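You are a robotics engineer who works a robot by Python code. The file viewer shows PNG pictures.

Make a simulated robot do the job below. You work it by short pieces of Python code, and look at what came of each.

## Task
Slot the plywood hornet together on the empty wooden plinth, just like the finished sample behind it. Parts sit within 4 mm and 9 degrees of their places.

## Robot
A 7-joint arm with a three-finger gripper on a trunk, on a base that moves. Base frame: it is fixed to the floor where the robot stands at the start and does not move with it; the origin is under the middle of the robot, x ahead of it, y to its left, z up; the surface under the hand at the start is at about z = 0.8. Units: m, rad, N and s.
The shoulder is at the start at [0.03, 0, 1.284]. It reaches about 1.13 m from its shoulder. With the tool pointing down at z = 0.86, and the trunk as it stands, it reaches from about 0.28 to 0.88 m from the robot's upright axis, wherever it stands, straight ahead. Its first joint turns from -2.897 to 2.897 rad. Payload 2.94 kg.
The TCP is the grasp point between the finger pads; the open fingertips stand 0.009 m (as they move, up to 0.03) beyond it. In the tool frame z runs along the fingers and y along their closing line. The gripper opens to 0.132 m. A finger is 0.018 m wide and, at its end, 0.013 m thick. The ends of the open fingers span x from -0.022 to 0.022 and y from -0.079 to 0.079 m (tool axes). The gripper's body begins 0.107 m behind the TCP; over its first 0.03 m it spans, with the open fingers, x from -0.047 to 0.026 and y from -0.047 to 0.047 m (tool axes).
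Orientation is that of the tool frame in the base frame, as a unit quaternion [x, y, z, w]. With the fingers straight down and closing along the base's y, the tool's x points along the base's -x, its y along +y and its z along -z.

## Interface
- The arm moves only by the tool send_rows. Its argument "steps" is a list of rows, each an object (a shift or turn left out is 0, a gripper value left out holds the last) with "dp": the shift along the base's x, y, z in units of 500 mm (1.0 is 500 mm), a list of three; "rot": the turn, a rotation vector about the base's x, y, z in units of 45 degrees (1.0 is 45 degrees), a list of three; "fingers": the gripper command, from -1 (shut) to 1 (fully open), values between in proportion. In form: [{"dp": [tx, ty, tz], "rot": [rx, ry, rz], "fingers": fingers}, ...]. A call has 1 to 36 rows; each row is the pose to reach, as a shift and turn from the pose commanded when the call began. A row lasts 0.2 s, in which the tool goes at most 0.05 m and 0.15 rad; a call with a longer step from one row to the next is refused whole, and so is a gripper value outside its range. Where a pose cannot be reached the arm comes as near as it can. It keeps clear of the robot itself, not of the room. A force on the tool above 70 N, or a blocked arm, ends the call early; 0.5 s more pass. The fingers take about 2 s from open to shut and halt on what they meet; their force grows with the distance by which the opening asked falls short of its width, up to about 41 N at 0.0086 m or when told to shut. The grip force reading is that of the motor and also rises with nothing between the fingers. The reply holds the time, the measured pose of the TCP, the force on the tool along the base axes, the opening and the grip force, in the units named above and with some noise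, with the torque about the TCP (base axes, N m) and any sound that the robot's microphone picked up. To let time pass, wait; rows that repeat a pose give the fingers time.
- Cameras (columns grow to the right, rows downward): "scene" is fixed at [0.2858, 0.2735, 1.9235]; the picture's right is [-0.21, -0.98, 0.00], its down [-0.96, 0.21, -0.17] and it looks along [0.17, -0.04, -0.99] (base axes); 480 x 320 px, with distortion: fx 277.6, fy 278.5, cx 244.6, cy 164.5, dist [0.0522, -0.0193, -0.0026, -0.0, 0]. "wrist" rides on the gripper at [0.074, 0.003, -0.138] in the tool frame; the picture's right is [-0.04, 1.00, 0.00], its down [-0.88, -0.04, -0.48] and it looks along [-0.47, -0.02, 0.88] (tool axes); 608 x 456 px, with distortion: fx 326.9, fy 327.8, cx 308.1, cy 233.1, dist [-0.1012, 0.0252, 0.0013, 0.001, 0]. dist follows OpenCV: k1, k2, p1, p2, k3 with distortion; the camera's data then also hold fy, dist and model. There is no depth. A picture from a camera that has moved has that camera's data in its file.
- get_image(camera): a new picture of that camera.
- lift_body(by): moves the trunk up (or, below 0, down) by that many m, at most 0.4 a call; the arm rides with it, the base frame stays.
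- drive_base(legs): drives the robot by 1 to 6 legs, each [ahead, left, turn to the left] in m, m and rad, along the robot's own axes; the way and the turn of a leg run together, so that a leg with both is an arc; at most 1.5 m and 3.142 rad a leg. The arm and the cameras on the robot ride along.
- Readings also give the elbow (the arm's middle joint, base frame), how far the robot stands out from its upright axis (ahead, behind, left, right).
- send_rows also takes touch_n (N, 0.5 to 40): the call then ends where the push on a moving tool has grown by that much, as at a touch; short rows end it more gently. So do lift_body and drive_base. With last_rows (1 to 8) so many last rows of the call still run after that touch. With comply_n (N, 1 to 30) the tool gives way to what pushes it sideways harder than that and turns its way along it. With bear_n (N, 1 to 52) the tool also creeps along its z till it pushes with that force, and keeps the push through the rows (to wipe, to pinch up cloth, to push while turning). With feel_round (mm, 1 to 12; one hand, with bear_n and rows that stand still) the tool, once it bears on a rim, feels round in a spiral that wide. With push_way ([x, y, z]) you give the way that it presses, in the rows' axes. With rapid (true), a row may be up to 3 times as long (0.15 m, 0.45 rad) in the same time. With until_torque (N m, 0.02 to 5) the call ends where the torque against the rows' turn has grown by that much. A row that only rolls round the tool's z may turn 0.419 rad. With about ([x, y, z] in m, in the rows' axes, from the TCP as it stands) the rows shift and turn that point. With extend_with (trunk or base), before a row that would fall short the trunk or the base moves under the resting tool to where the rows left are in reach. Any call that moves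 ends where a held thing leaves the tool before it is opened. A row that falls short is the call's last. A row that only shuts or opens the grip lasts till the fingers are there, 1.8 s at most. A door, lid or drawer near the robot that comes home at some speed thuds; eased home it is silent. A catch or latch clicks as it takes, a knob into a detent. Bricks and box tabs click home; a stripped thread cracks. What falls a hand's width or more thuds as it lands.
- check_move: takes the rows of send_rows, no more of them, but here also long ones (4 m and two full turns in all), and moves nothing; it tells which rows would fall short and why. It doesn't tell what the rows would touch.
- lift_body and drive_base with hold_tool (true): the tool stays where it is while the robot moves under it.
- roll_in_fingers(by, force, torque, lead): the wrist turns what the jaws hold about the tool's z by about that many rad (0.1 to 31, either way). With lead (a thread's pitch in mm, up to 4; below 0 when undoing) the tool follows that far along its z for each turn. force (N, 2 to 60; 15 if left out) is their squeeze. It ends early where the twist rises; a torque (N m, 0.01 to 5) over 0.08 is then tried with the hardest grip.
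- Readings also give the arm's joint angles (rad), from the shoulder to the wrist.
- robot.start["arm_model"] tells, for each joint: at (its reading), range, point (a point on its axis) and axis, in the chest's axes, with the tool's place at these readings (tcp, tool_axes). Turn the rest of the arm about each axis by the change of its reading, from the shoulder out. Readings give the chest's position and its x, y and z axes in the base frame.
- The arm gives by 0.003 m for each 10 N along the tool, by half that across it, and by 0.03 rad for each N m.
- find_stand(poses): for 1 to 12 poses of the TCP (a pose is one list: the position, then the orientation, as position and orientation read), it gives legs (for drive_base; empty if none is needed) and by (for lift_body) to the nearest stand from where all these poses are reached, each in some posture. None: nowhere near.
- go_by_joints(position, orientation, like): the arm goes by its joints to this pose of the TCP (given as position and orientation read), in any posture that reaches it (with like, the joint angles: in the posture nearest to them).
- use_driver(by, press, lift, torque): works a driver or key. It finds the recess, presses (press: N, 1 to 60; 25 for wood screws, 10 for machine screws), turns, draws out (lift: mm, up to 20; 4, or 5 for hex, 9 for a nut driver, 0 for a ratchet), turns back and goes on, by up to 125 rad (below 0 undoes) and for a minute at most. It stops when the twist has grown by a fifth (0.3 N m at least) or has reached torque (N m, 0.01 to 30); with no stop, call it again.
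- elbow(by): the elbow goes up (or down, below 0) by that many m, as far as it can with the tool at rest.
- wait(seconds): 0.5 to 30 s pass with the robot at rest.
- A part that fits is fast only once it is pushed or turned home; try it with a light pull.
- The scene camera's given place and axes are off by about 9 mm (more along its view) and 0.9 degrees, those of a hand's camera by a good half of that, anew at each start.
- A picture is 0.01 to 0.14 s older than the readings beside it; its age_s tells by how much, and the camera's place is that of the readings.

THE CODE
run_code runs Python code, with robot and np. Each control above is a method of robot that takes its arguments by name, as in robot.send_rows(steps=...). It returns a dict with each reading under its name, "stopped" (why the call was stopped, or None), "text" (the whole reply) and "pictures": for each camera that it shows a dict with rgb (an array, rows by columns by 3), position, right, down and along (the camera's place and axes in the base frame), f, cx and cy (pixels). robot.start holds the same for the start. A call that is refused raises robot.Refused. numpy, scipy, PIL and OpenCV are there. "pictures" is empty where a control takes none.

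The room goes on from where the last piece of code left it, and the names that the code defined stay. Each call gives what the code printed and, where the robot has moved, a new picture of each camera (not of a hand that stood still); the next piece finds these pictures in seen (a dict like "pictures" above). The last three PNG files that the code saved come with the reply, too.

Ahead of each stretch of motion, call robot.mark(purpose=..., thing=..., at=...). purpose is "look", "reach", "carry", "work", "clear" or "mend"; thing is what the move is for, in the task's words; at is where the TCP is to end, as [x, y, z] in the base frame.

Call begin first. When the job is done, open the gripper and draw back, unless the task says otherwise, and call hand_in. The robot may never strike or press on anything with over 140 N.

Request:
begin()

```text
The code runs in /workdir/runs/start0.
t: 0.0
position: [0.4995, -0.1982, 1.0782]
orientation: [0.0, 1.0, -0.001, 0.0]
ft_force: [0.9, -0.1, 0.1]
ft_torque: [-0.01, 0.02, -0.02]
grip_width: 0.1321
grasp_force: 0.1
joint angles: [0.401, 0.236, 0.426, 1.831, 0.002, 0.646, -0.405]
elbow: [0.2359, -0.084, 1.6528]
trunk travel left (down, up): [-0.347, 0.193]
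robot x, y, heading: [-0.0008, -0.0008, -0.002]
stands out: [0.564, 0.27, 0.303, 0.286]
chest position: [0.0054, -0.001, 1.2822]
chest axes: [[1.0, 0.0, -0.0041], [0.0, 1.0, 0.0005], [0.0041, -0.0005, 1.0]]
at 0 s; pictures: scene, wrist
```

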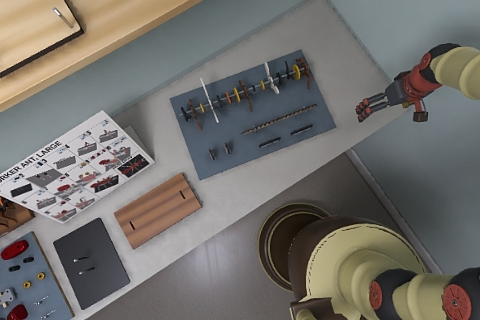

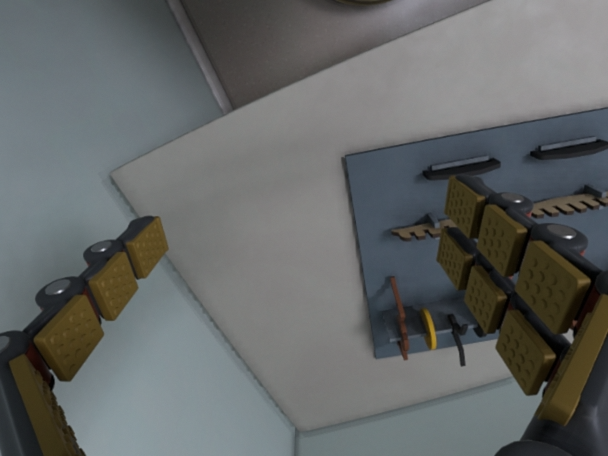

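```python
from PIL import Image
import cv2, json
print(robot.start.keys())
print(robot.start['text'])
print(robot.start['arm_model'])
P=robot.start['pictures']
for k,v in P.items():
    print(k,{kk:vv for kk,vv in v.items() if kk!='rgb'})
def save(img,name,s=3,box=None):
    if box is not None:
        img=img[box[1]:box[3],box[0]:box[2]]
    im=cv2.resize(np.ascontiguousarray(img),None,fx=s,fy=s,interpolation=cv2.INTER_CUBIC)
    Image.fromarray(im).save(name)
save(P['scene']['rgb'],'scene.png',3)
save(P['scene']['rgb'],'scene_c.png',7,(160,40,345,190))
save(P['wrist']['rgb'],'wrist.png',2)
```

```text
dict_keys(['stopped', 'text', 't', 'position', 'orientation', 'ft_force', 'ft_torque', 'grip_width', 'grasp_force', 'joint angles', 'elbow', 'trunk travel left (down, up)', 'robot x, y, heading', 'stands out', 'chest position', 'chest axes', 'pictures', 'arm_model'])
t: 0.0
position: [0.4995, -0.1982, 1.0782]
orientation: [0.0, 1.0, -0.001, 0.0]
ft_force: [0.9, -0.1, 0.1]
ft_torque: [-0.01, 0.02, -0.02]
grip_width: 0.1321
grasp_force: 0.1
joint angles: [0.401, 0.236, 0.426, 1.831, 0.002, 0.646, -0.405]
elbow: [0.2359, -0.084, 1.6528]
trunk travel left (down, up): [-0.347, 0.193]
robot x, y, heading: [-0.0008, -0.0008, -0.002]
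stands out: [0.564, 0.27, 0.303, 0.286]
chest position: [0.0054, -0.001, 1.2822]
chest axes: [[1.0, 0.0, -0.0041], [0.0, 1.0, 0.0005], [0.0041, -0.0005, 1.0]]
{'at': [0.40212, 0.23527, 0.42656, 1.83155, 0.00262, 0.64507, -0.40439], 'range': [[-2.86234, 2.86234], [-1.46608, 2.05949], [-0.45379, 1.65806], [0.03491, 2.56563], [-2.86234, 2.86234], [-2.00713, 2.00713], [-3.00197, 3.00197]], 'point': [[0.0255, 0.0006, -0.1768], [0.0248, 0.0007, 0.0012], [0.0719, -0.0196, 0.2188], [0.2279, -0.0862, 0.3703], [0.3321, -0.1304, 0.2906], [0.489, -0.1968, 0.0675], [0.4895, -0.1969, -0.0025]], 'axis': [[0.0041, -0.0005, -1.0], [0.3914, 0.9202, 0.0011], [0.3914, 0.9202, 0.0011], [0.3914, 0.9202, 0.0011], [0.5589, -0.2368, -0.7947], [0.3933, 0.9194, 0.0027], [0.0075, -0.0003, -1.0]], 'slides': [False, False, False, False, False, False, False], 'tcp': [0.491, -0.1969, -0.2005], 'tool_axes': [[-1.0, -0.0002, -0.0075], [-0.0002, 1.0, -0.0003], [0.0075, -0.0003, -1.0]]}
scene {'position': array([0.2858, 0.2735, 1.9235]), 'right': array([-0.2138, -0.9769,  0.    ]), 'down': array([-0.9625,  0.2107, -0.1707]), 'along': array([ 0.1667, -0.0365, -0.9853]), 'f': 277.6, 'cx': 244.6, 'cy': 164.5, 'fy': 278.5, 'dist': array([ 0.0522, -0.0193, -0.0026, -0.    ,  0.    ]), 'model': 'radial', 'age_s': 0.028}
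wrist {'position': array([ 0.4265, -0.195 ,  1.2151]), 'right': array([0.0421, 0.9991, 0.0021]), 'down': array([ 0.8792, -0.038 ,  0.4751]), 'along': array([ 0.4746, -0.0181, -0.88  ]), 'f': 326.9, 'cx': 308.1, 'cy': 233.1, 'fy': 327.8, 'dist': array([-0.1012,  0.0252,  0.0013,  0.001 ,  0.    ]), 'model': 'radial', 'age_s': 0.041}
at 0 s; pictures: scene.png, scene_c.png, wrist.png
```

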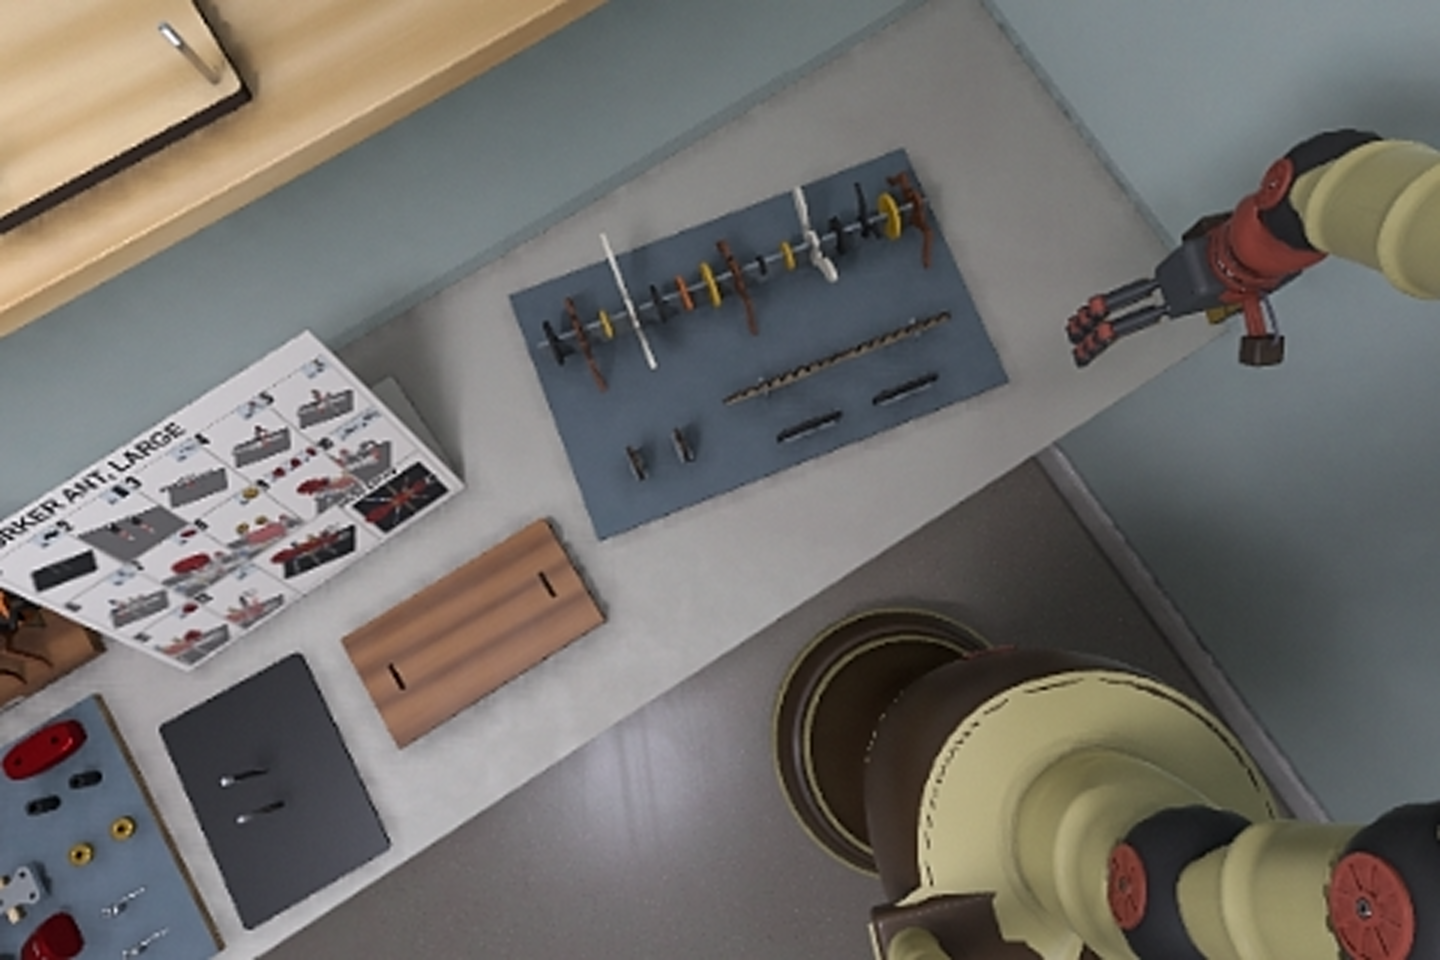

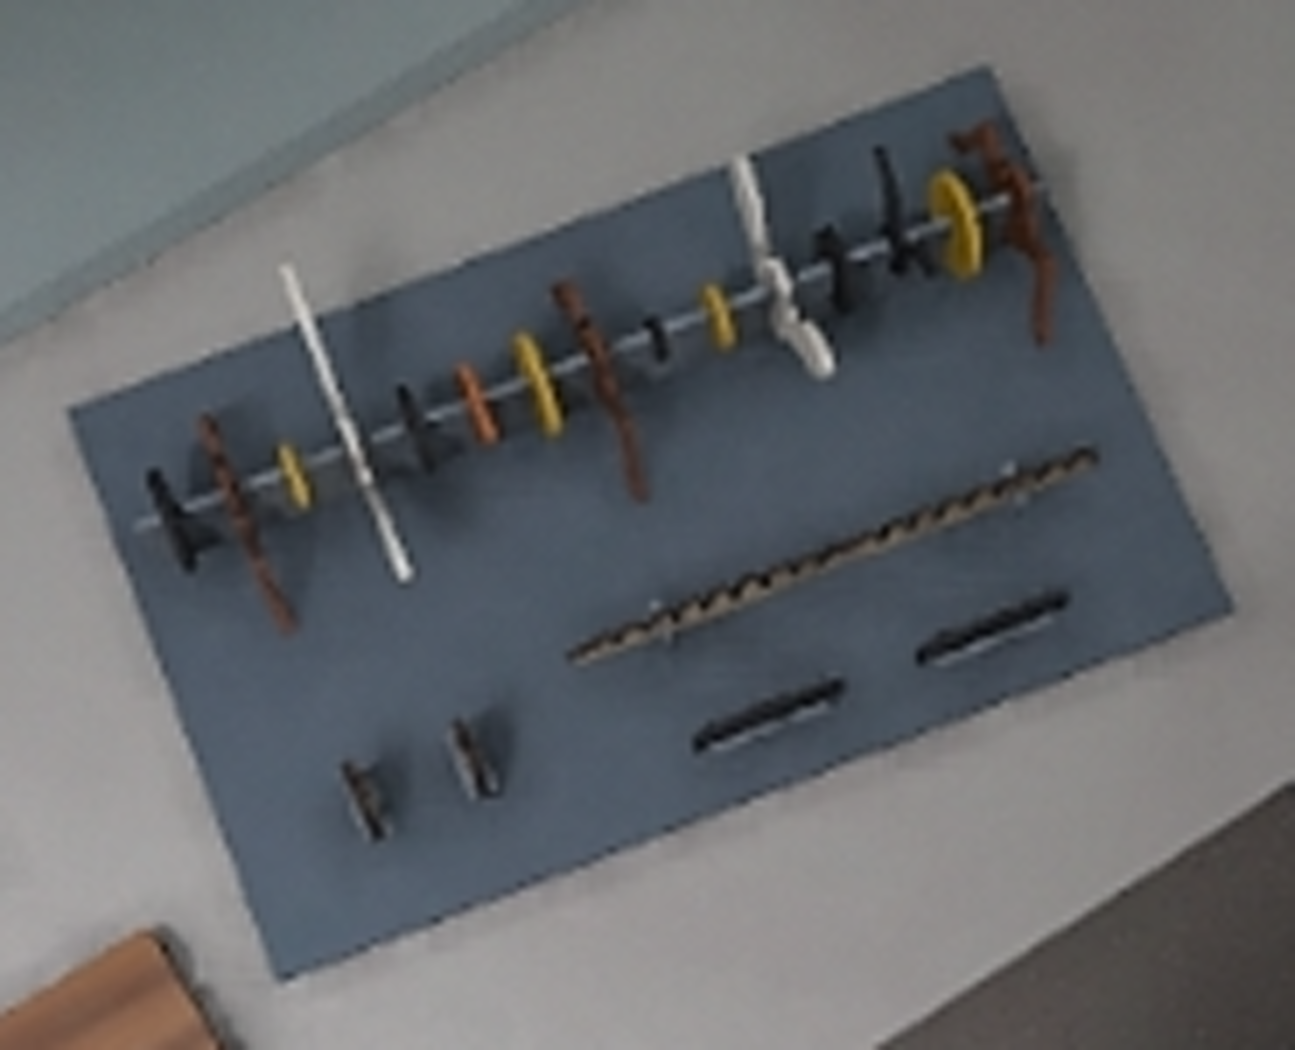

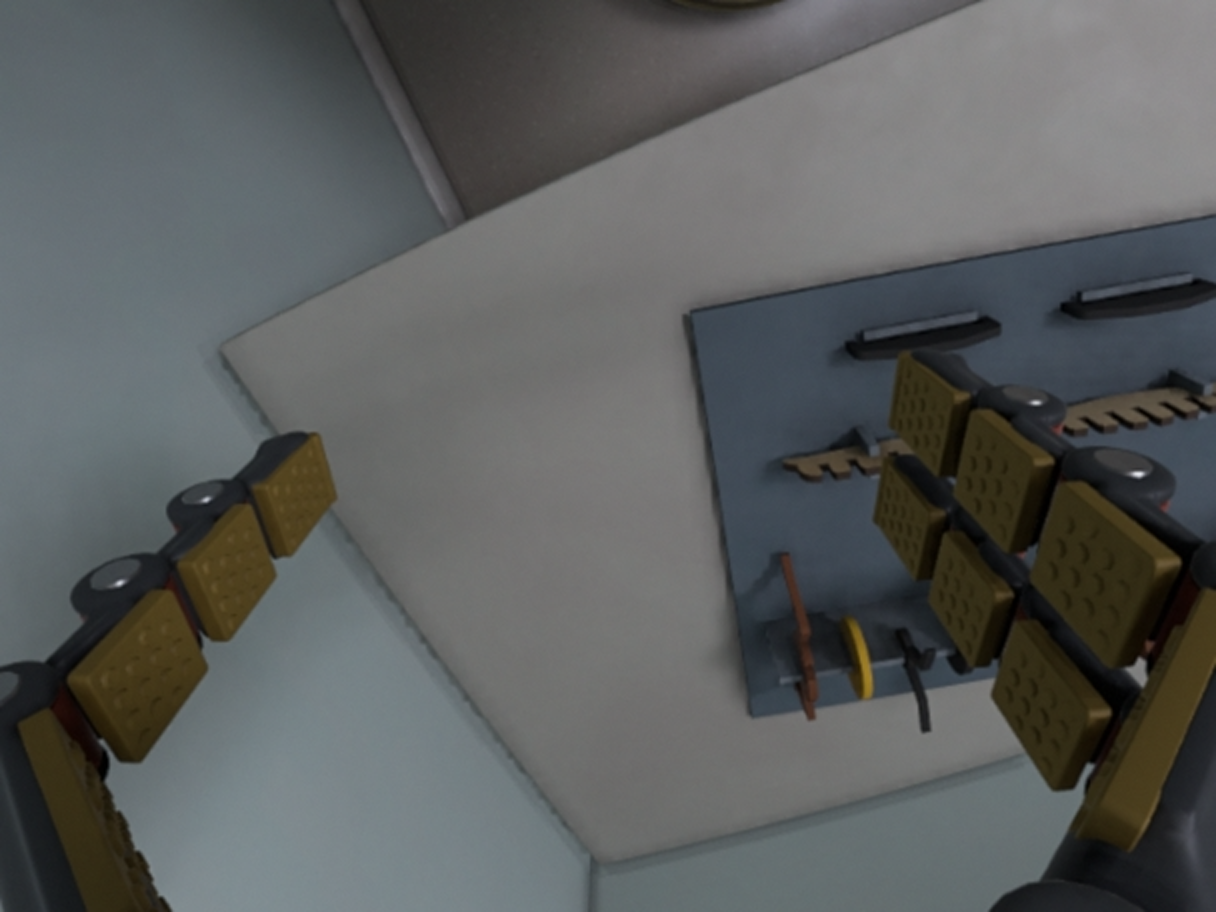

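```python
from scipy.spatial.transform import Rotation as Rot
import pickle
def camK(c):
    return np.array([[c['f'],0,c['cx']],[0,c['fy'],c['cy']],[0,0,1.]])
def camR(c):
    R=np.array([c['right'],c['down'],c['along']]).T
    U,S,Vt=np.linalg.svd(R); return U@Vt
def proj(c,X):
    X=np.asarray(X,float); sh=X.shape[:-1]; X=X.reshape(-1,3)
    Y=(X-c['position'])@camR(c)
    x=Y[:,0]/Y[:,2]; y=Y[:,1]/Y[:,2]
    k1,k2,p1,p2,k3=c['dist']; r2=x*x+y*y
    f=1+k1*r2+k2*r2**2+k3*r2**3
    xd=x*f+2*p1*x*y+p2*(r2+2*x*x); yd=y*f+p1*(r2+2*y*y)+2*p2*x*y
    uv=np.stack([c['f']*xd+c['cx'],c['fy']*yd+c['cy']],1)
    uv[(Y[:,2]<=0)|(r2>2.5)]=-1e4
    return uv.reshape(*sh,2)
def ray(c,uv):
    uv=np.asarray(uv,float).reshape(-1,1,2)
    n=cv2.undistortPointsIter(uv,camK(c),np.asarray(c['dist'],float),None,None,(cv2.TERM_CRITERIA_COUNT|cv2.TERM_CRITERIA_EPS,50,1e-10)).reshape(-1,2)
    d=np.c_[n,np.ones(len(n))]@camR(c).T
    return d/np.linalg.norm(d,axis=1,keepdims=True)
def onz(c,uv,z):
    d=ray(c,uv); t=(z-c['position'][2])/d[:,2]
    return c['position']+d*t[:,None]
def ortho(c,x0,x1,y0,y1,z,res=0.001,grid=0.05):
    # image: up = +x, left = +y
    xs=np.arange(x1,x0,-res); ys=np.arange(y1,y0,-res)
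    X=np.stack(np.meshgrid(xs,ys,indexing='ij'),-1); X=np.concatenate([X,np.full(X.shape[:2]+(1,),z)],-1)
    uv=proj(c,X).astype(np.float32)
    im=cv2.remap(c['rgb'],uv[...,0],uv[...,1],cv2.INTER_CUBIC)
    if grid:
        for x in np.arange(np.ceil(x0/grid)*grid,x1,grid):
            r=int(round((x1-x)/res)); cv2.line(im,(0,r),(12,r),(255,255,0),1); cv2.putText(im,'%.2f'%x,(14,r+4),0,0.4,(255,255,0),1)
        for y in np.arange(np.ceil(y0/grid)*grid,y1,grid):
            r=int(round((y1-y)/res)); cv2.line(im,(r,0),(r,12),(255,255,0),1); cv2.putText(im,'%.2f'%y,(r-14,24),0,0.4,(255,255,0),1)
    return im
# average several scene pictures for less grain
ims=[robot.get_image(camera='scene')['pictures']['scene'] for i in range(8)]
S0=dict(ims[0]); S0['rgb']=np.mean([i['rgb'].astype(float) for i in ims],0).round().astype(np.uint8)
Image.fromarray(ortho(S0,0.1,1.2,-0.5,1.3,0.8,0.0012,0.1)).save('o.png')
save(S0['rgb'],'scene_l.png',8,(0,100,170,240))
W0=P['wrist']
print(onz(S0,[[511/3,296/3],[905/3,150/3],[1007/3,381/3],[601/3,540/3]],0.8))
print(onz(S0,[[343/3,639/3],[547/3,519/3],[605/3,619/3],[401/3,747/3]],0.82))
print(onz(W0,[[692/2,312/2],[753/2,715/2]],0.8))
```

```text
[[ 0.81947549  0.47975198  0.8       ]
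 [ 0.91595144 -0.11945039  0.8       ]
 [ 0.54898161 -0.17340393  0.8       ]
 [ 0.45204972  0.42123954  0.8       ]]
[[0.39405086 0.7665808  0.82      ]
 [0.49205447 0.48352126 0.82      ]
 [0.34614186 0.43282738 0.82      ]
 [0.24492325 0.71350016 0.82      ]]
[[ 0.53993949 -0.15002989  0.8       ]
 [ 0.91712315 -0.08784212  0.8       ]]
at 0 s; pictures: o.png, scene_l.png
```

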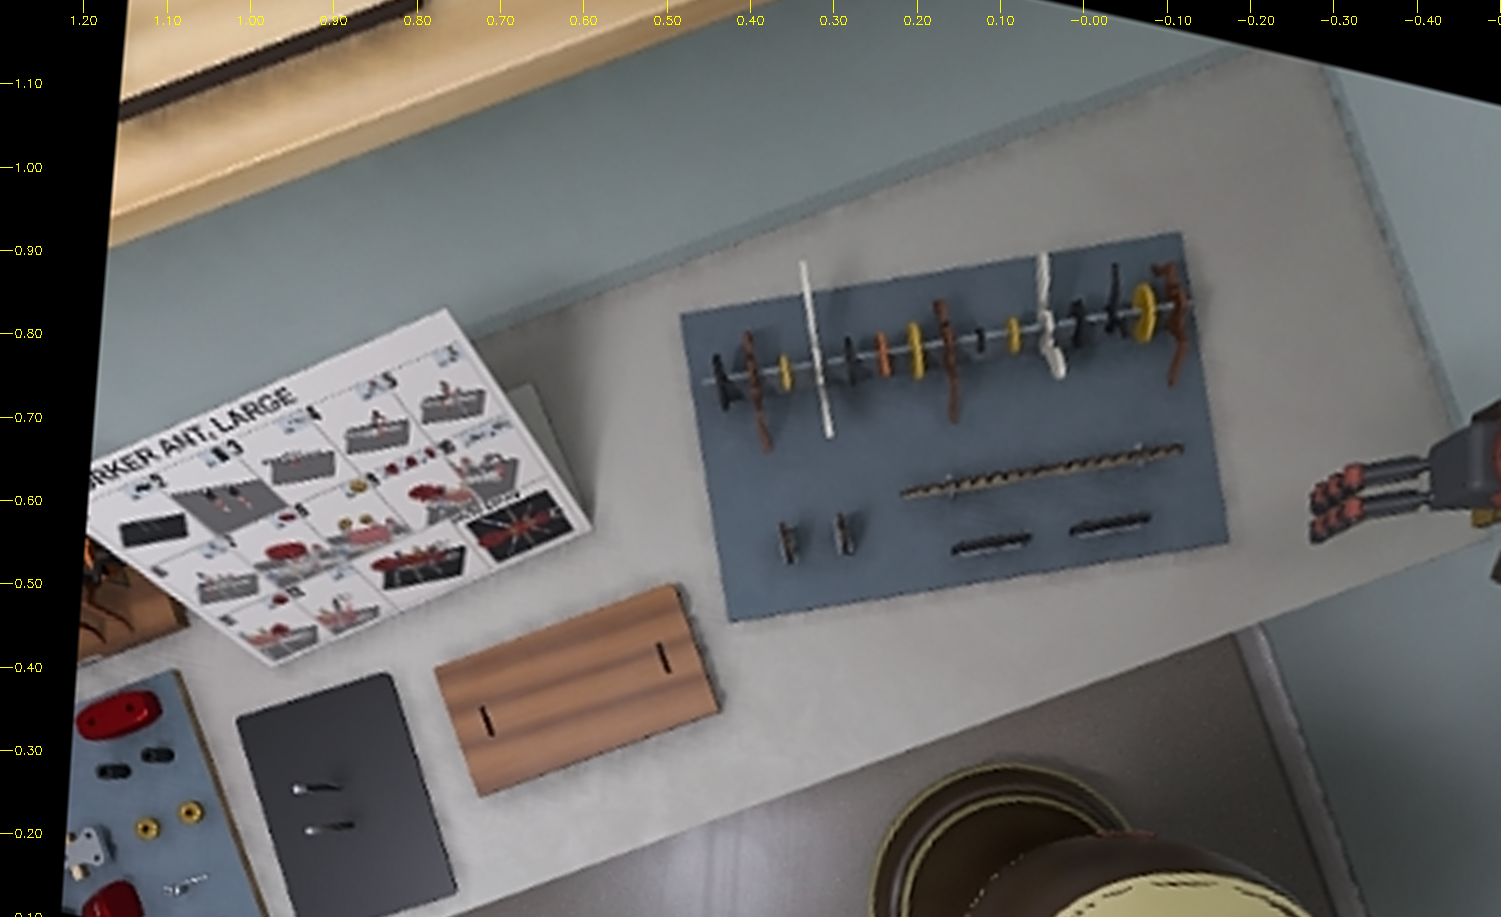

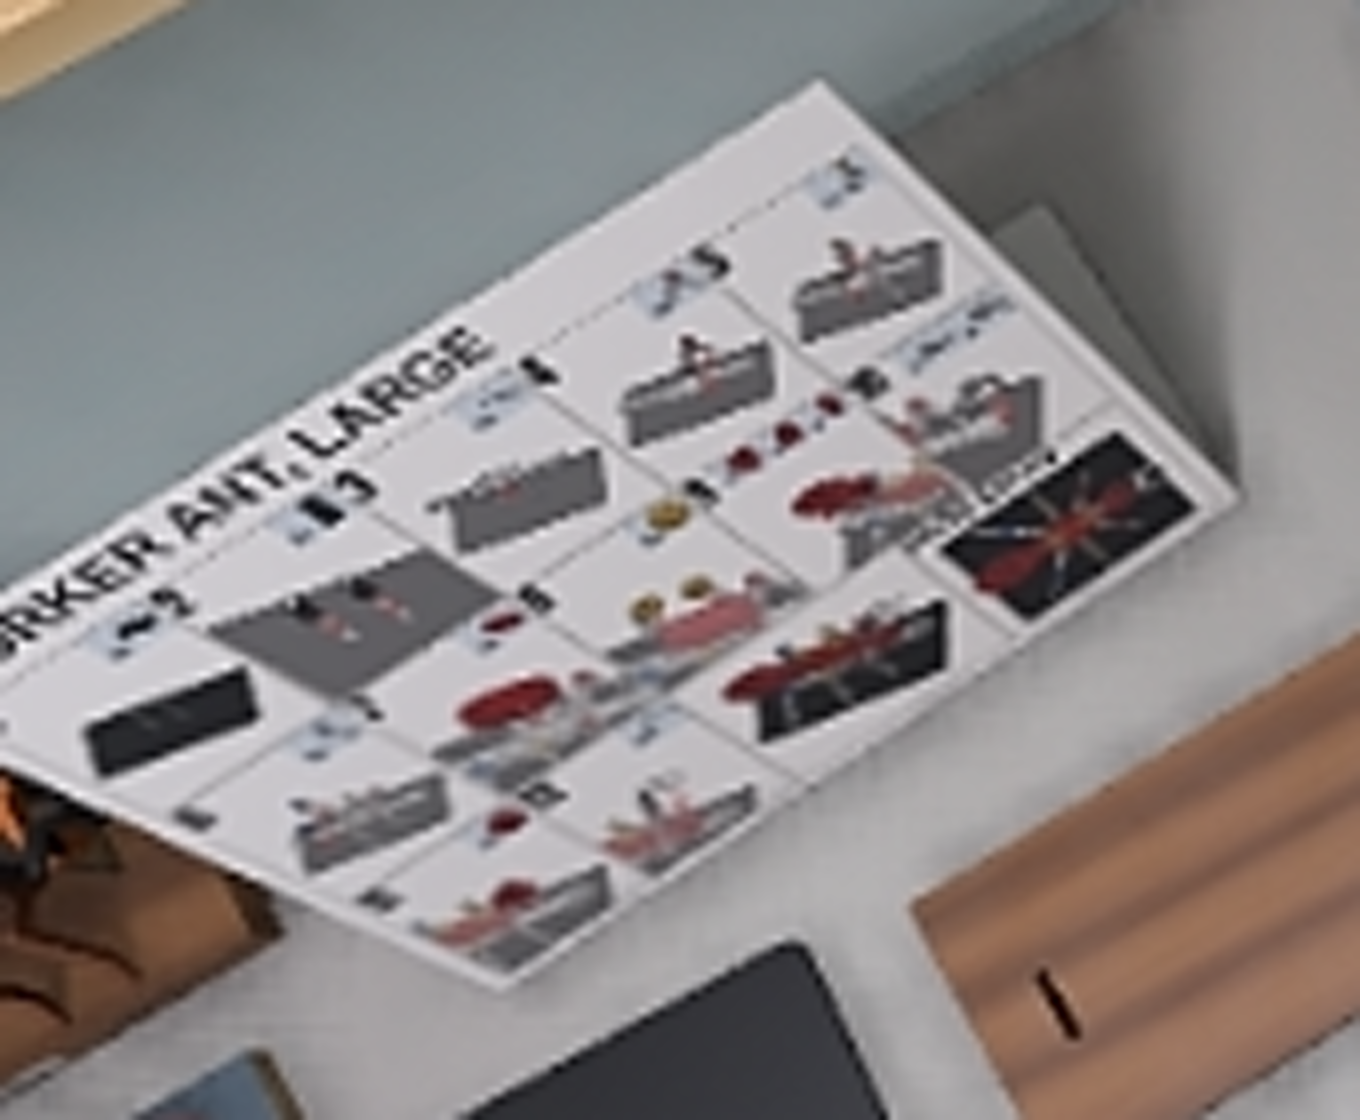

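```python
R0=Rot.from_quat([0,1,0,0])
def ori(yaw,tilt=0,roll=0):
    # degrees: yaw about z, tilt = fingers lean away from the camera side, roll = lean along closing line
    return Rot.from_euler('z',yaw,degrees=True)*Rot.from_euler('y',-tilt,degrees=True)*Rot.from_euler('x',roll,degrees=True)*R0
class St: pass
st=St(); st.r=robot.start; st.p=np.array(robot.start['position']); st.R=Rot.from_quat(robot.start['orientation']); st.g=1.0
LOG=[]
def w2g(w): return float(np.clip(w/0.132*2-1,-1,1))
def path_rows(wps,v=0.042,w=0.125,blend=0.03,ease=True,hold=0):
    """wps: list of (pos,Rot or None,fingers or None). returns rows along a rounded path"""
    Ps=[st.p.copy()];Rs=[st.R];Gs=[st.g]
    for p,R,g in wps:
        Ps.append(Ps[-1] if p is None else np.array(p,float)); Rs.append(Rs[-1] if R is None else R); Gs.append(Gs[-1] if g is None else g)
    Q=np.array([np.r_[p,(R*st.R.inv()).as_rotvec(),g] for p,R,g in zip(Ps,Rs,Gs)])
    # corner rounding
    pts=[Q[0]]
    for i in range(1,len(Q)-1):
        a,b,c=Q[i-1],Q[i],Q[i+1]
        la=np.linalg.norm(b[:3]-a[:3]); lc=np.linalg.norm(c[:3]-b[:3])
        bl=blend[i-1] if hasattr(blend,'__len__') else blend
        if la<1e-6 or lc<1e-6 or bl<=0: pts.append(b); continue
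        r=min(bl,la*0.5,lc*0.5)
        A=b+(a-b)*r/la; C=b+(c-b)*r/lc
        for t in np.linspace(0,1,9): pts.append((1-t)**2*A+2*t*(1-t)*b+t*t*C)
    pts.append(Q[-1]); pts=np.array(pts)
    d=np.diff(pts,axis=0)
    seg=np.maximum(np.linalg.norm(d[:,:3],axis=1)/v,np.linalg.norm(d[:,3:6],axis=1)/w)+1e-9
    T=np.r_[0,np.cumsum(seg)]; L=T[-1]
    ramp=[0.45,0.8] if ease else []
    ramp2=[0.75,0.45,0.2] if ease else []
    n=max(int(np.ceil(L-sum(ramp)-sum(ramp2))),0)
    sp=np.array(ramp+[1]*n+ramp2 if (n or ease) else [1.])
    if ease and L<1.2: sp=np.array([0.6,0.7,0.3]) if L>0.25 else np.array([0.6,0.4])
    s=np.cumsum(sp)/sp.sum()*L
    out=np.stack([np.interp(s,T,pts[:,k]) for k in range(7)],1)
    rows=[{'dp':((o[:3]-st.p)/0.5).tolist(),'rot':(o[3:6]/(np.pi/4)).tolist(),'fingers':float(np.clip(o[6],-1,1))} for o in out]
    rows+= [rows[-1]]*hold
    return rows,Ps[-1],Rs[-1],Gs[-1]
def show(r):
    print('t',r['t'],'stop',r['stopped'],'p',np.round(r['position'],4),'F',r['ft_force'],'T',r['ft_torque'],'w',r['grip_width'],'gf',r['grasp_force'])
def go(wps,verbose=False,**kw):
    pk={k:kw.pop(k) for k in ['v','w','blend','ease','hold'] if k in kw}
    rows,p,R,g=path_rows(wps,**pk)
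    r=robot.send_rows(steps=rows,**kw)
    st.r=r; LOG.append({k:v for k,v in r.items() if k!='pictures'})
    if r['stopped']:
        st.p=np.array(r['position']); st.R=Rot.from_quat(r['orientation']); st.g=g
        print(r['text'])
    else:
        st.p,st.R,st.g=p,R,g
        if verbose: print(r['text'])
    show(r)
    print('   err mm',np.round((np.array(r['position'])-p)*1000,1),'deg',np.round((Rot.from_quat(r['orientation'])*R.inv()).as_rotvec(degrees=True),2))
    return r
def chk(wps,**kw):
    rows,p,R,g=path_rows(wps,**kw); r=robot.check_move(steps=rows); print(len(rows),r['text']); return r
PIC={}
def snap(name,n=4,cam='wrist'):
    ps=[robot.get_image(camera=cam) for i in range(n)]
    cs=[p['pictures'][cam] for p in ps]
    c=dict(cs[-1]); c['rgb']=np.mean([i['rgb'].astype(float) for i in cs],0).round().astype(np.uint8)
    for k in ['position','right','down','along']: c[k]=np.mean([i[k] for i in cs],0)
    if 'position' in ps[-1]:
        c['tcp']=np.mean([p['position'] for p in ps],0); c['q']=Rot.from_quat([p['orientation'] for p in ps]).mean().as_quat()
    c['r']={k:v for k,v in st.r.items() if k!='pictures'}
    PIC[name]=c; return c
def gam(img,g=0.7):
    return (255*(img/255.)**g).astype(np.uint8)
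r=robot.get_image(camera='wrist'); print(r.keys(), r['text'])
chk([([0.66,-0.02,1.0],ori(9.3),None)])
chk([([0.66,-0.02,1.0],ori(9.3),None),([0.62,0.26,1.0],ori(9.3),None)])
```

```text
dict_keys(['stopped', 'text', 'taken', 'pictures']) taken
9 every row is in reach
15 every row is in reach
at 0 s; pictures: scene, wrist
```

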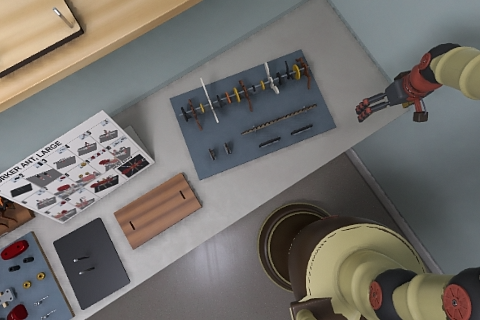

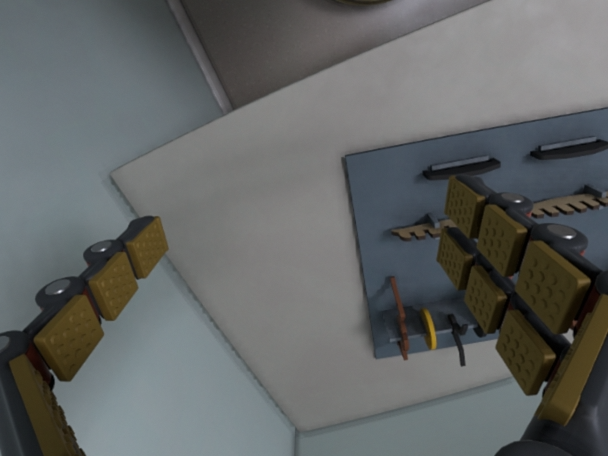

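```python
CAMT=np.array([0.074,0.003,-0.138])
def camtcp(cp,R): return np.array(cp)-R.apply(CAMT)
def view(c,name,s=2,box=None,g=0.75):
    img=gam(c['rgb'],g)
    if box is not None: img=img[box[1]:box[3],box[0]:box[2]]
    save(img[::-1,::-1],name,s)
R=ori(9.3,20); p=camtcp([0.53,0.02,1.09],R); print(p)
robot.mark(purpose='look',thing='hornet parts, on the way to the finished sample',at=p.tolist())
r=go([(p,R,None)],verbose=True)
c=snap('mat1'); view(c,'a.png',2.5)
```

```text
[0.64568643 0.03590442 0.98563191]
t: 3.2
position: [0.6454, 0.0362, 0.9868]
orientation: [-0.08, 0.981, 0.014, 0.174]
ft_force: [0.0, -0.5, 0.9]
ft_torque: [0.0, -0.02, 0.01]
grip_width: 0.1321
grasp_force: 0.1
joint angles: [-0.038, 0.372, 0.583, 1.698, 0.311, 0.143, -0.424]
elbow: [0.3179, 0.0143, 1.5876]
joints allow a turn about the tool's z of: [3.665, -2.618]
trunk travel left (down, up): [-0.347, 0.193]
robot x, y, heading: [-0.0008, -0.0008, -0.002]
stands out: [0.669, 0.27, 0.306, 0.27]
chest position: [0.007, 0.0016, 1.2821]
chest axes: [[1.0, 0.0, -0.0048], [0.0, 1.0, -0.0011], [0.0048, 0.0011, 1.0]]
t 3.2 stop None p [0.6454 0.0362 0.9868] F [0.0, -0.5, 0.9] T [0.0, -0.02, 0.01] w 0.1321 gf 0.1
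   err mm [-0.3  0.3  1.2] deg [-0.   -0.12  0.02]
at 3 s; pictures: scene, wrist, a.png
```

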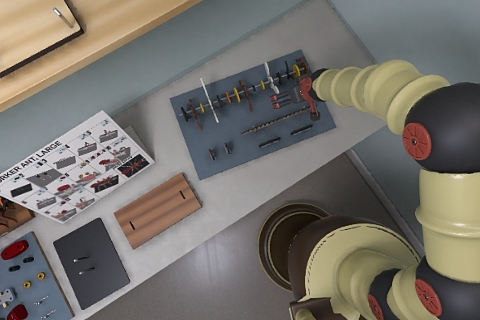

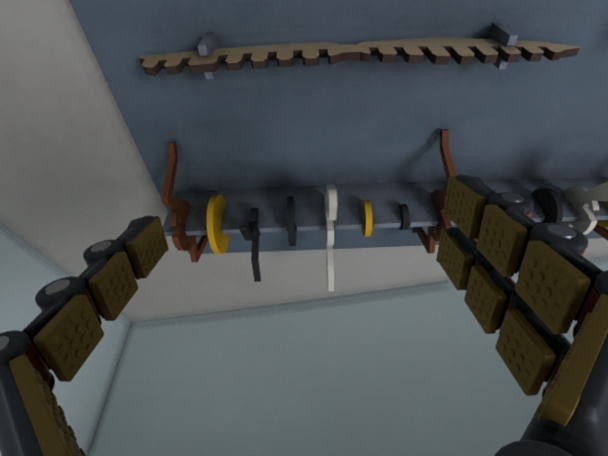

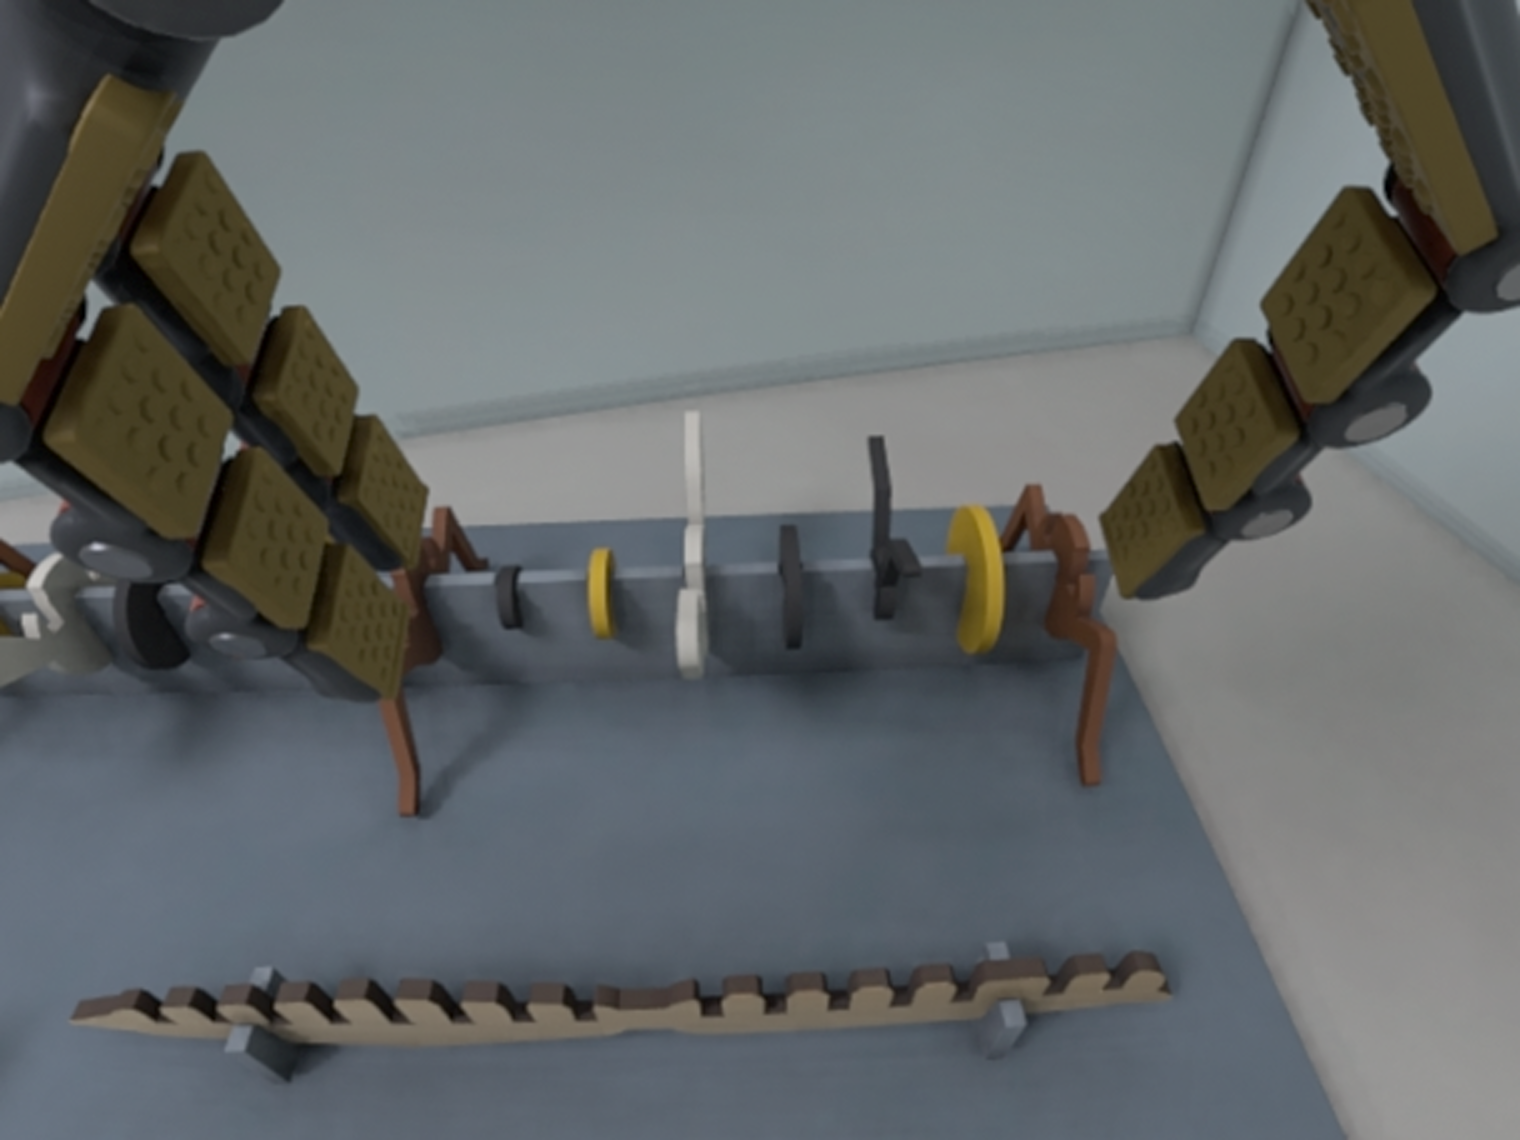

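```python
R=ori(9.3,15); p=camtcp([0.47,0.25,1.09],R); print(p)
robot.mark(purpose='look',thing='hornet parts, on the way to the finished sample',at=p.tolist())
r=go([(p,R,None)])
c=snap('mat2'); view(c,'a.png',2.5)
```

```text
[0.57627134 0.26436264 0.97585485]
t 5.4 stop None p [0.5776 0.2648 0.974 ] F [-0.5, 1.0, 0.8] T [-0.04, -0.03, -0.04] w 0.1321 gf 0.0
   err mm [ 1.3  0.4 -1.9] deg [ 0.03 -0.1   0.19]
at 5 s; pictures: scene, wrist, a.png
```

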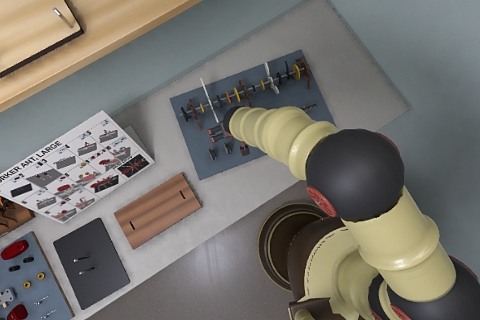

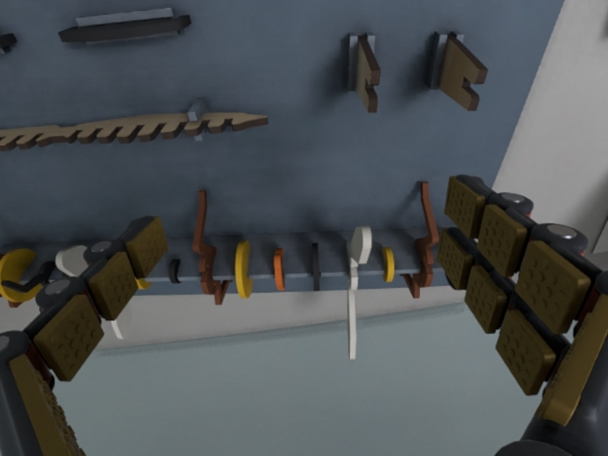

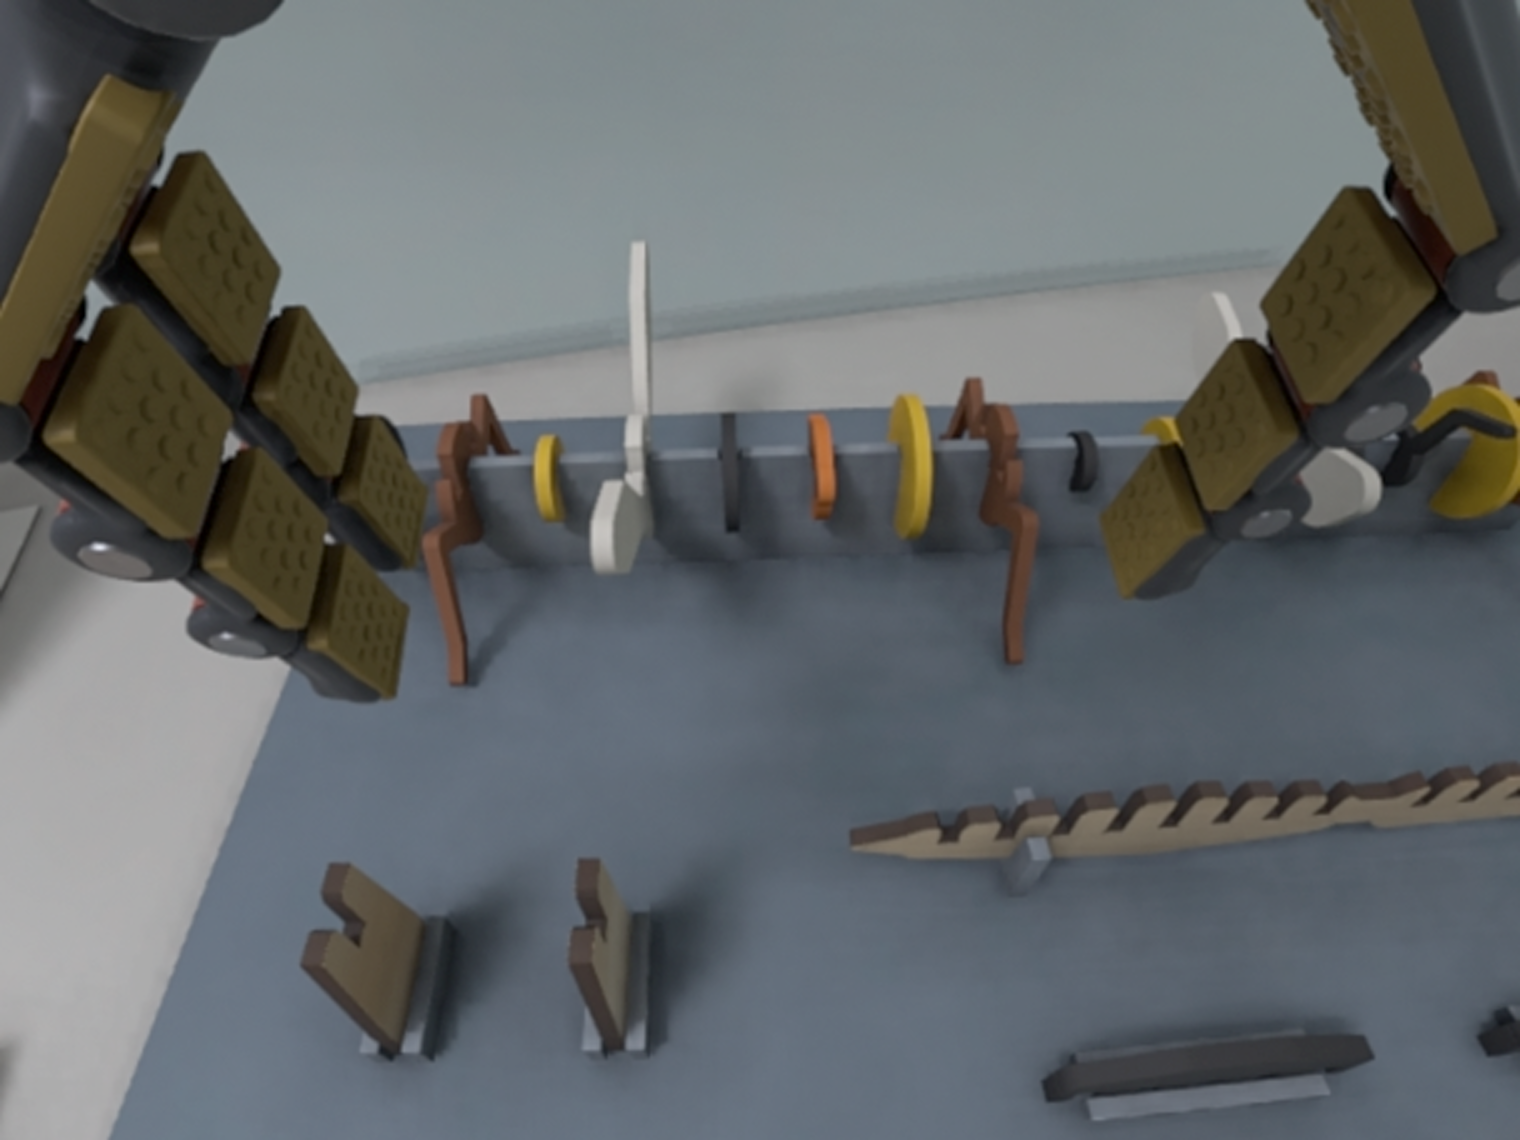

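```python
e=onz(S0,[[260/3,958/3],[1040/3,450/3]],0.8); print(e); d=e[0]-e[1]; print(np.degrees(np.arctan2(-d[0],d[1])))
e2=onz(W0,[[224/2,346/2],[975/2,2/2]],0.8); print(e2); d=e2[1]-e2[0]; print(np.degrees(np.arctan2(-d[0],d[1])))
A=np.radians(20); ED=np.array([np.cos(A),np.sin(A),0]); ES=np.array([-np.sin(A),np.cos(A),0])
def dsz(d,s,z): return ED*d+ES*s+np.array([0,0,z])
print(e@ED,e2@ED)
def sync(r):
    st.r=r; st.p=np.array(r['position']); st.R=Rot.from_quat(r['orientation'])
mv=ES*0.72
robot.mark(purpose='look',thing='finished sample',at=(st.p+mv).tolist())
r=robot.drive_base(legs=[[mv[0],mv[1],0]]); print(r['text']); sync(r)
c=snap('s0'); view(c,'a.png',2.5)
```

```text
[[ 0.03636959  0.9218858   0.8       ]
 [ 0.44466763 -0.19127726  0.8       ]]
20.142576021250573
[[ 0.54597058 -0.46647224  0.8       ]
 [ 0.3685482   0.00605328  0.8       ]]
20.579993144748332
[0.34947975 0.35243022] [0.35350162 0.34839237]
t: 10.7
position: [0.3353, 0.9298, 0.9742]
orientation: [-0.078, 0.988, 0.012, 0.131]
ft_force: [-0.3, -0.6, 0.8]
ft_torque: [-0.03, -0.01, 0.03]
grip_width: 0.1321
grasp_force: 0.0
joint angles: [-0.485, 0.421, 0.553, 1.667, -0.316, 0.257, 0.614]
elbow: [0.056, 0.8068, 1.5779]
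trunk travel left (down, up): [-0.347, 0.193]
robot x, y, heading: [-0.2466, 0.6685, -0.011]
stands out: [0.601, 0.295, 0.352, 0.27]
chest position: [-0.2377, 0.6721, 1.2826]
chest axes: [[1.0, -0.0072, -0.0045], [0.0072, 1.0, -0.0032], [0.0045, 0.0032, 1.0]]
at 11 s; pictures: scene, wrist, a.png
```

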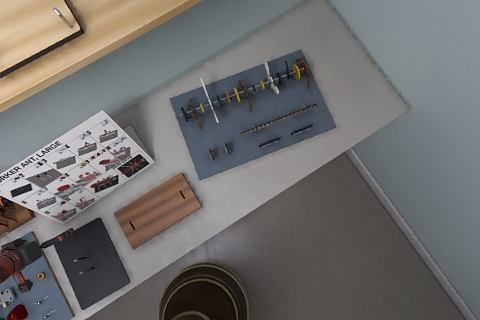

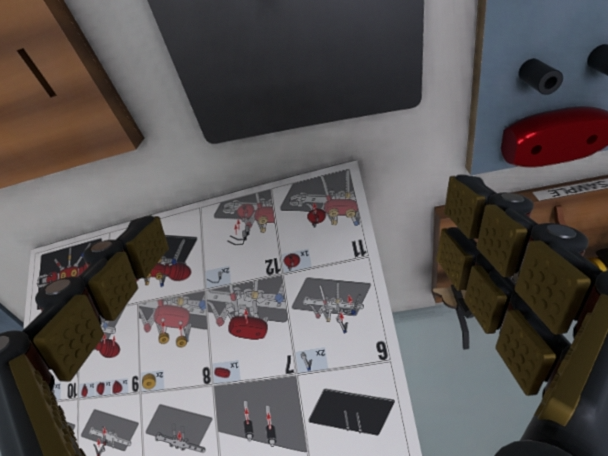

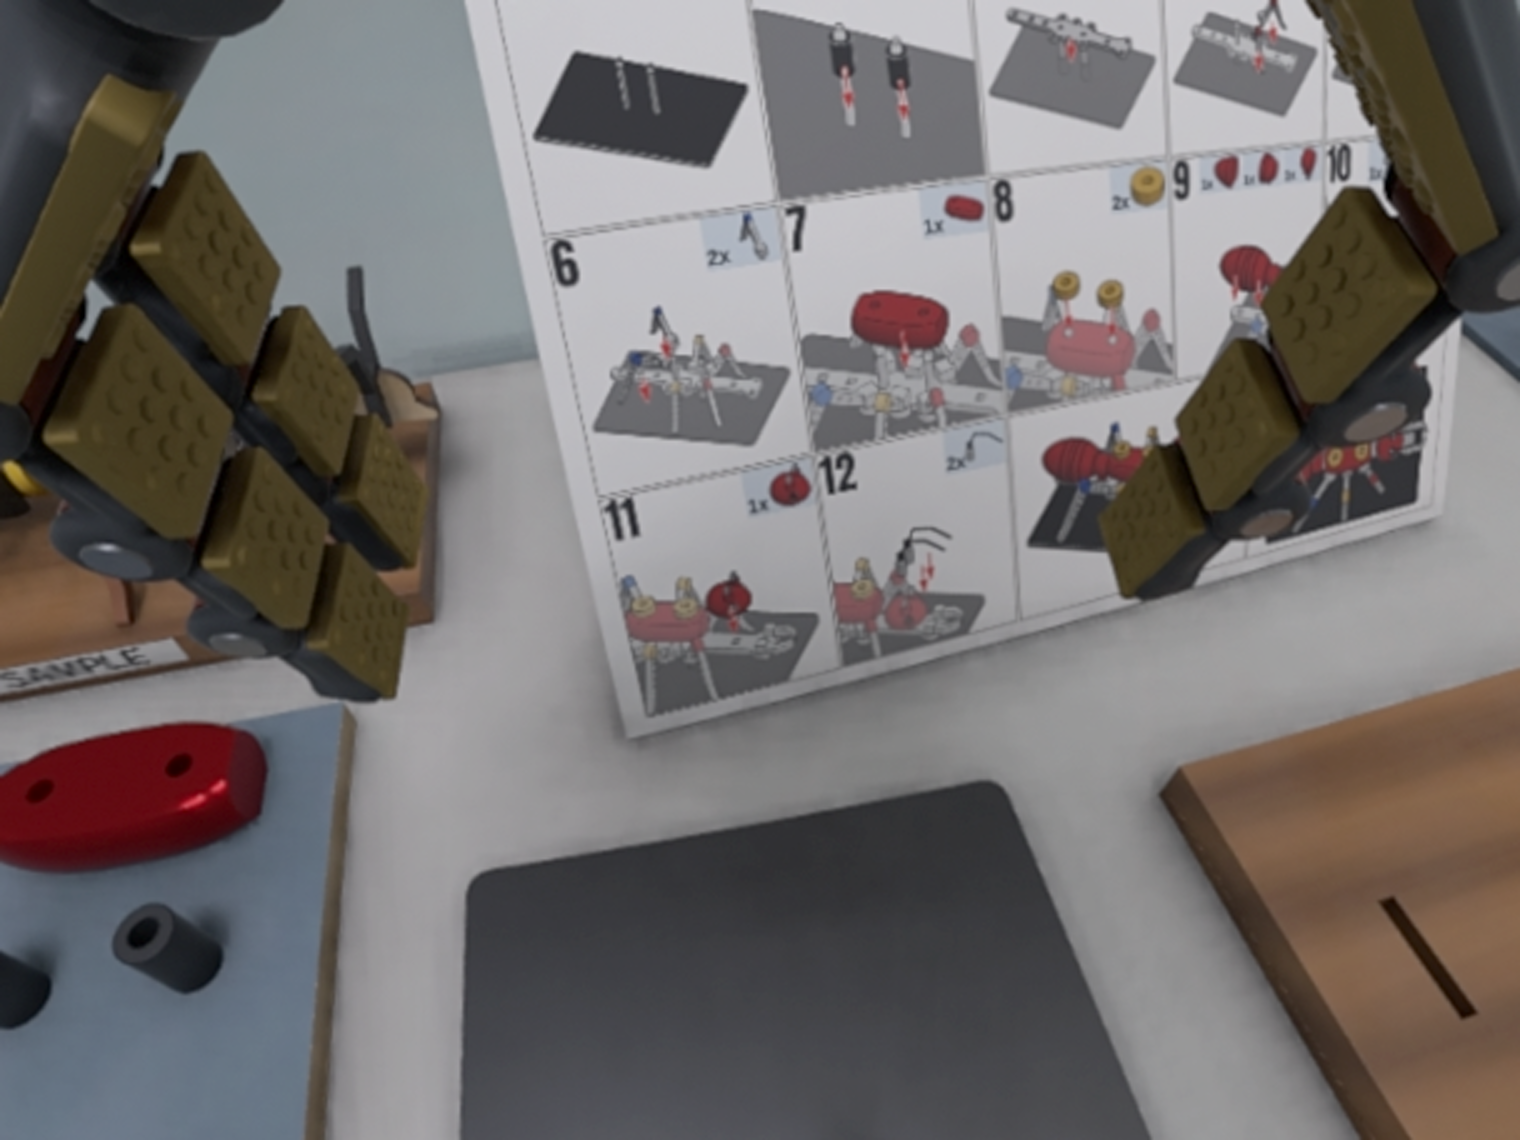

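```python
def tri(obs):
    Am=np.zeros((3,3)); b=np.zeros(3); L=[]
    for c,uv in obs:
        d=ray(c,uv)[0]; M=np.eye(3)-np.outer(d,d); Am+=M; b+=M@c['position']; L.append((M,c['position']))
    X=np.linalg.solve(Am,b); return X,[round(1000*float(np.linalg.norm(M@(X-p))),1) for M,p in L]
def raw(x,y,s=2.5,box=(0,0,608,456)):
    # from my flipped, enlarged view back to raw pixels
    return np.array([box[2]-1-((x+0.5)/s-0.5),box[3]-1-((y+0.5)/s-0.5)])
m1,m2=PIC['mat1'],PIC['mat2']
print('wing far tip',tri([(m2,raw(640,243)),(S0,(604/3,234/3))]))
print('small wing far tip',tri([(m1,raw(692,412)),(m2,raw(1219,295))]))
print('spine tail',tri([(m1,raw(73,1020)),(m2,raw(852,843))]))
print('leg foot',tri([(m1,raw(408,813)),(m2,raw(1013,661))]))
print(onz(PIC['s0'],[raw(432,622)],0.8)@np.array([ED,ES]).T)
R=ori(20,38); p=camtcp(dsz(0.61,1.0,1.06),R); print(p,p@ED,p@ES)
chk([(p,R,None)])
```

```text
wing far tip (array([0.8151004 , 0.33475074, 0.92262931]), [8.4, 8.4])
small wing far tip (array([0.82023195, 0.08265434, 0.91054237]), [0.6, 0.6])
spine tail (array([0.58114919, 0.23355153, 0.84369104]), [0.7, 0.7])
leg foot (array([0.67360155, 0.17136887, 0.82314417]), [0.2, 0.2])
[[0.79076455 0.87416595]]
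[0.36685201 1.19450845 0.99681347] 0.7532740793618383 0.9970000000000001
9 every row is in reach
at 11 s; pictures: scene, wrist
```

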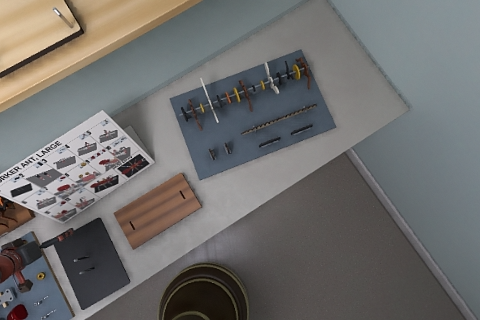

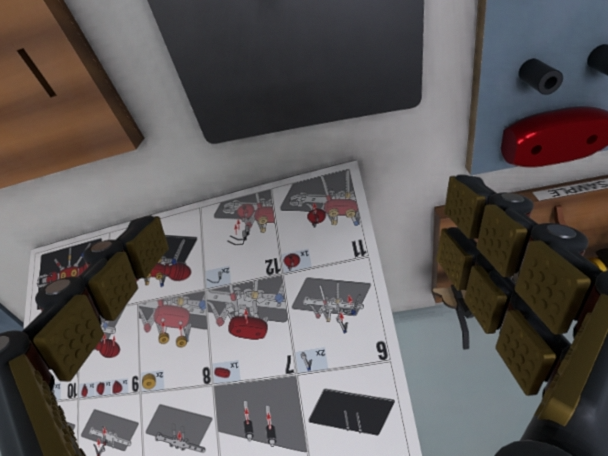

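```python
R=ori(20,38); p=camtcp(dsz(0.61,1.0,1.06),R)
robot.mark(purpose='look',thing='finished sample',at=p.tolist())
r=go([(p,R,None)])
c=snap('s1',8); view(c,'a.png',2.5); view(c,'b.png',3.6,(110,40,530,300))
```

```text
t 13.1 stop None p [0.3687 1.1939 0.9969] F [0.1, -0.9, 0.3] T [0.01, 0.0, 0.01] w 0.1321 gf 0.1
   err mm [ 1.8 -0.6  0.1] deg [-0.19  0.18 -0.08]
at 13 s; pictures: scene, wrist, a.png, b.png
```

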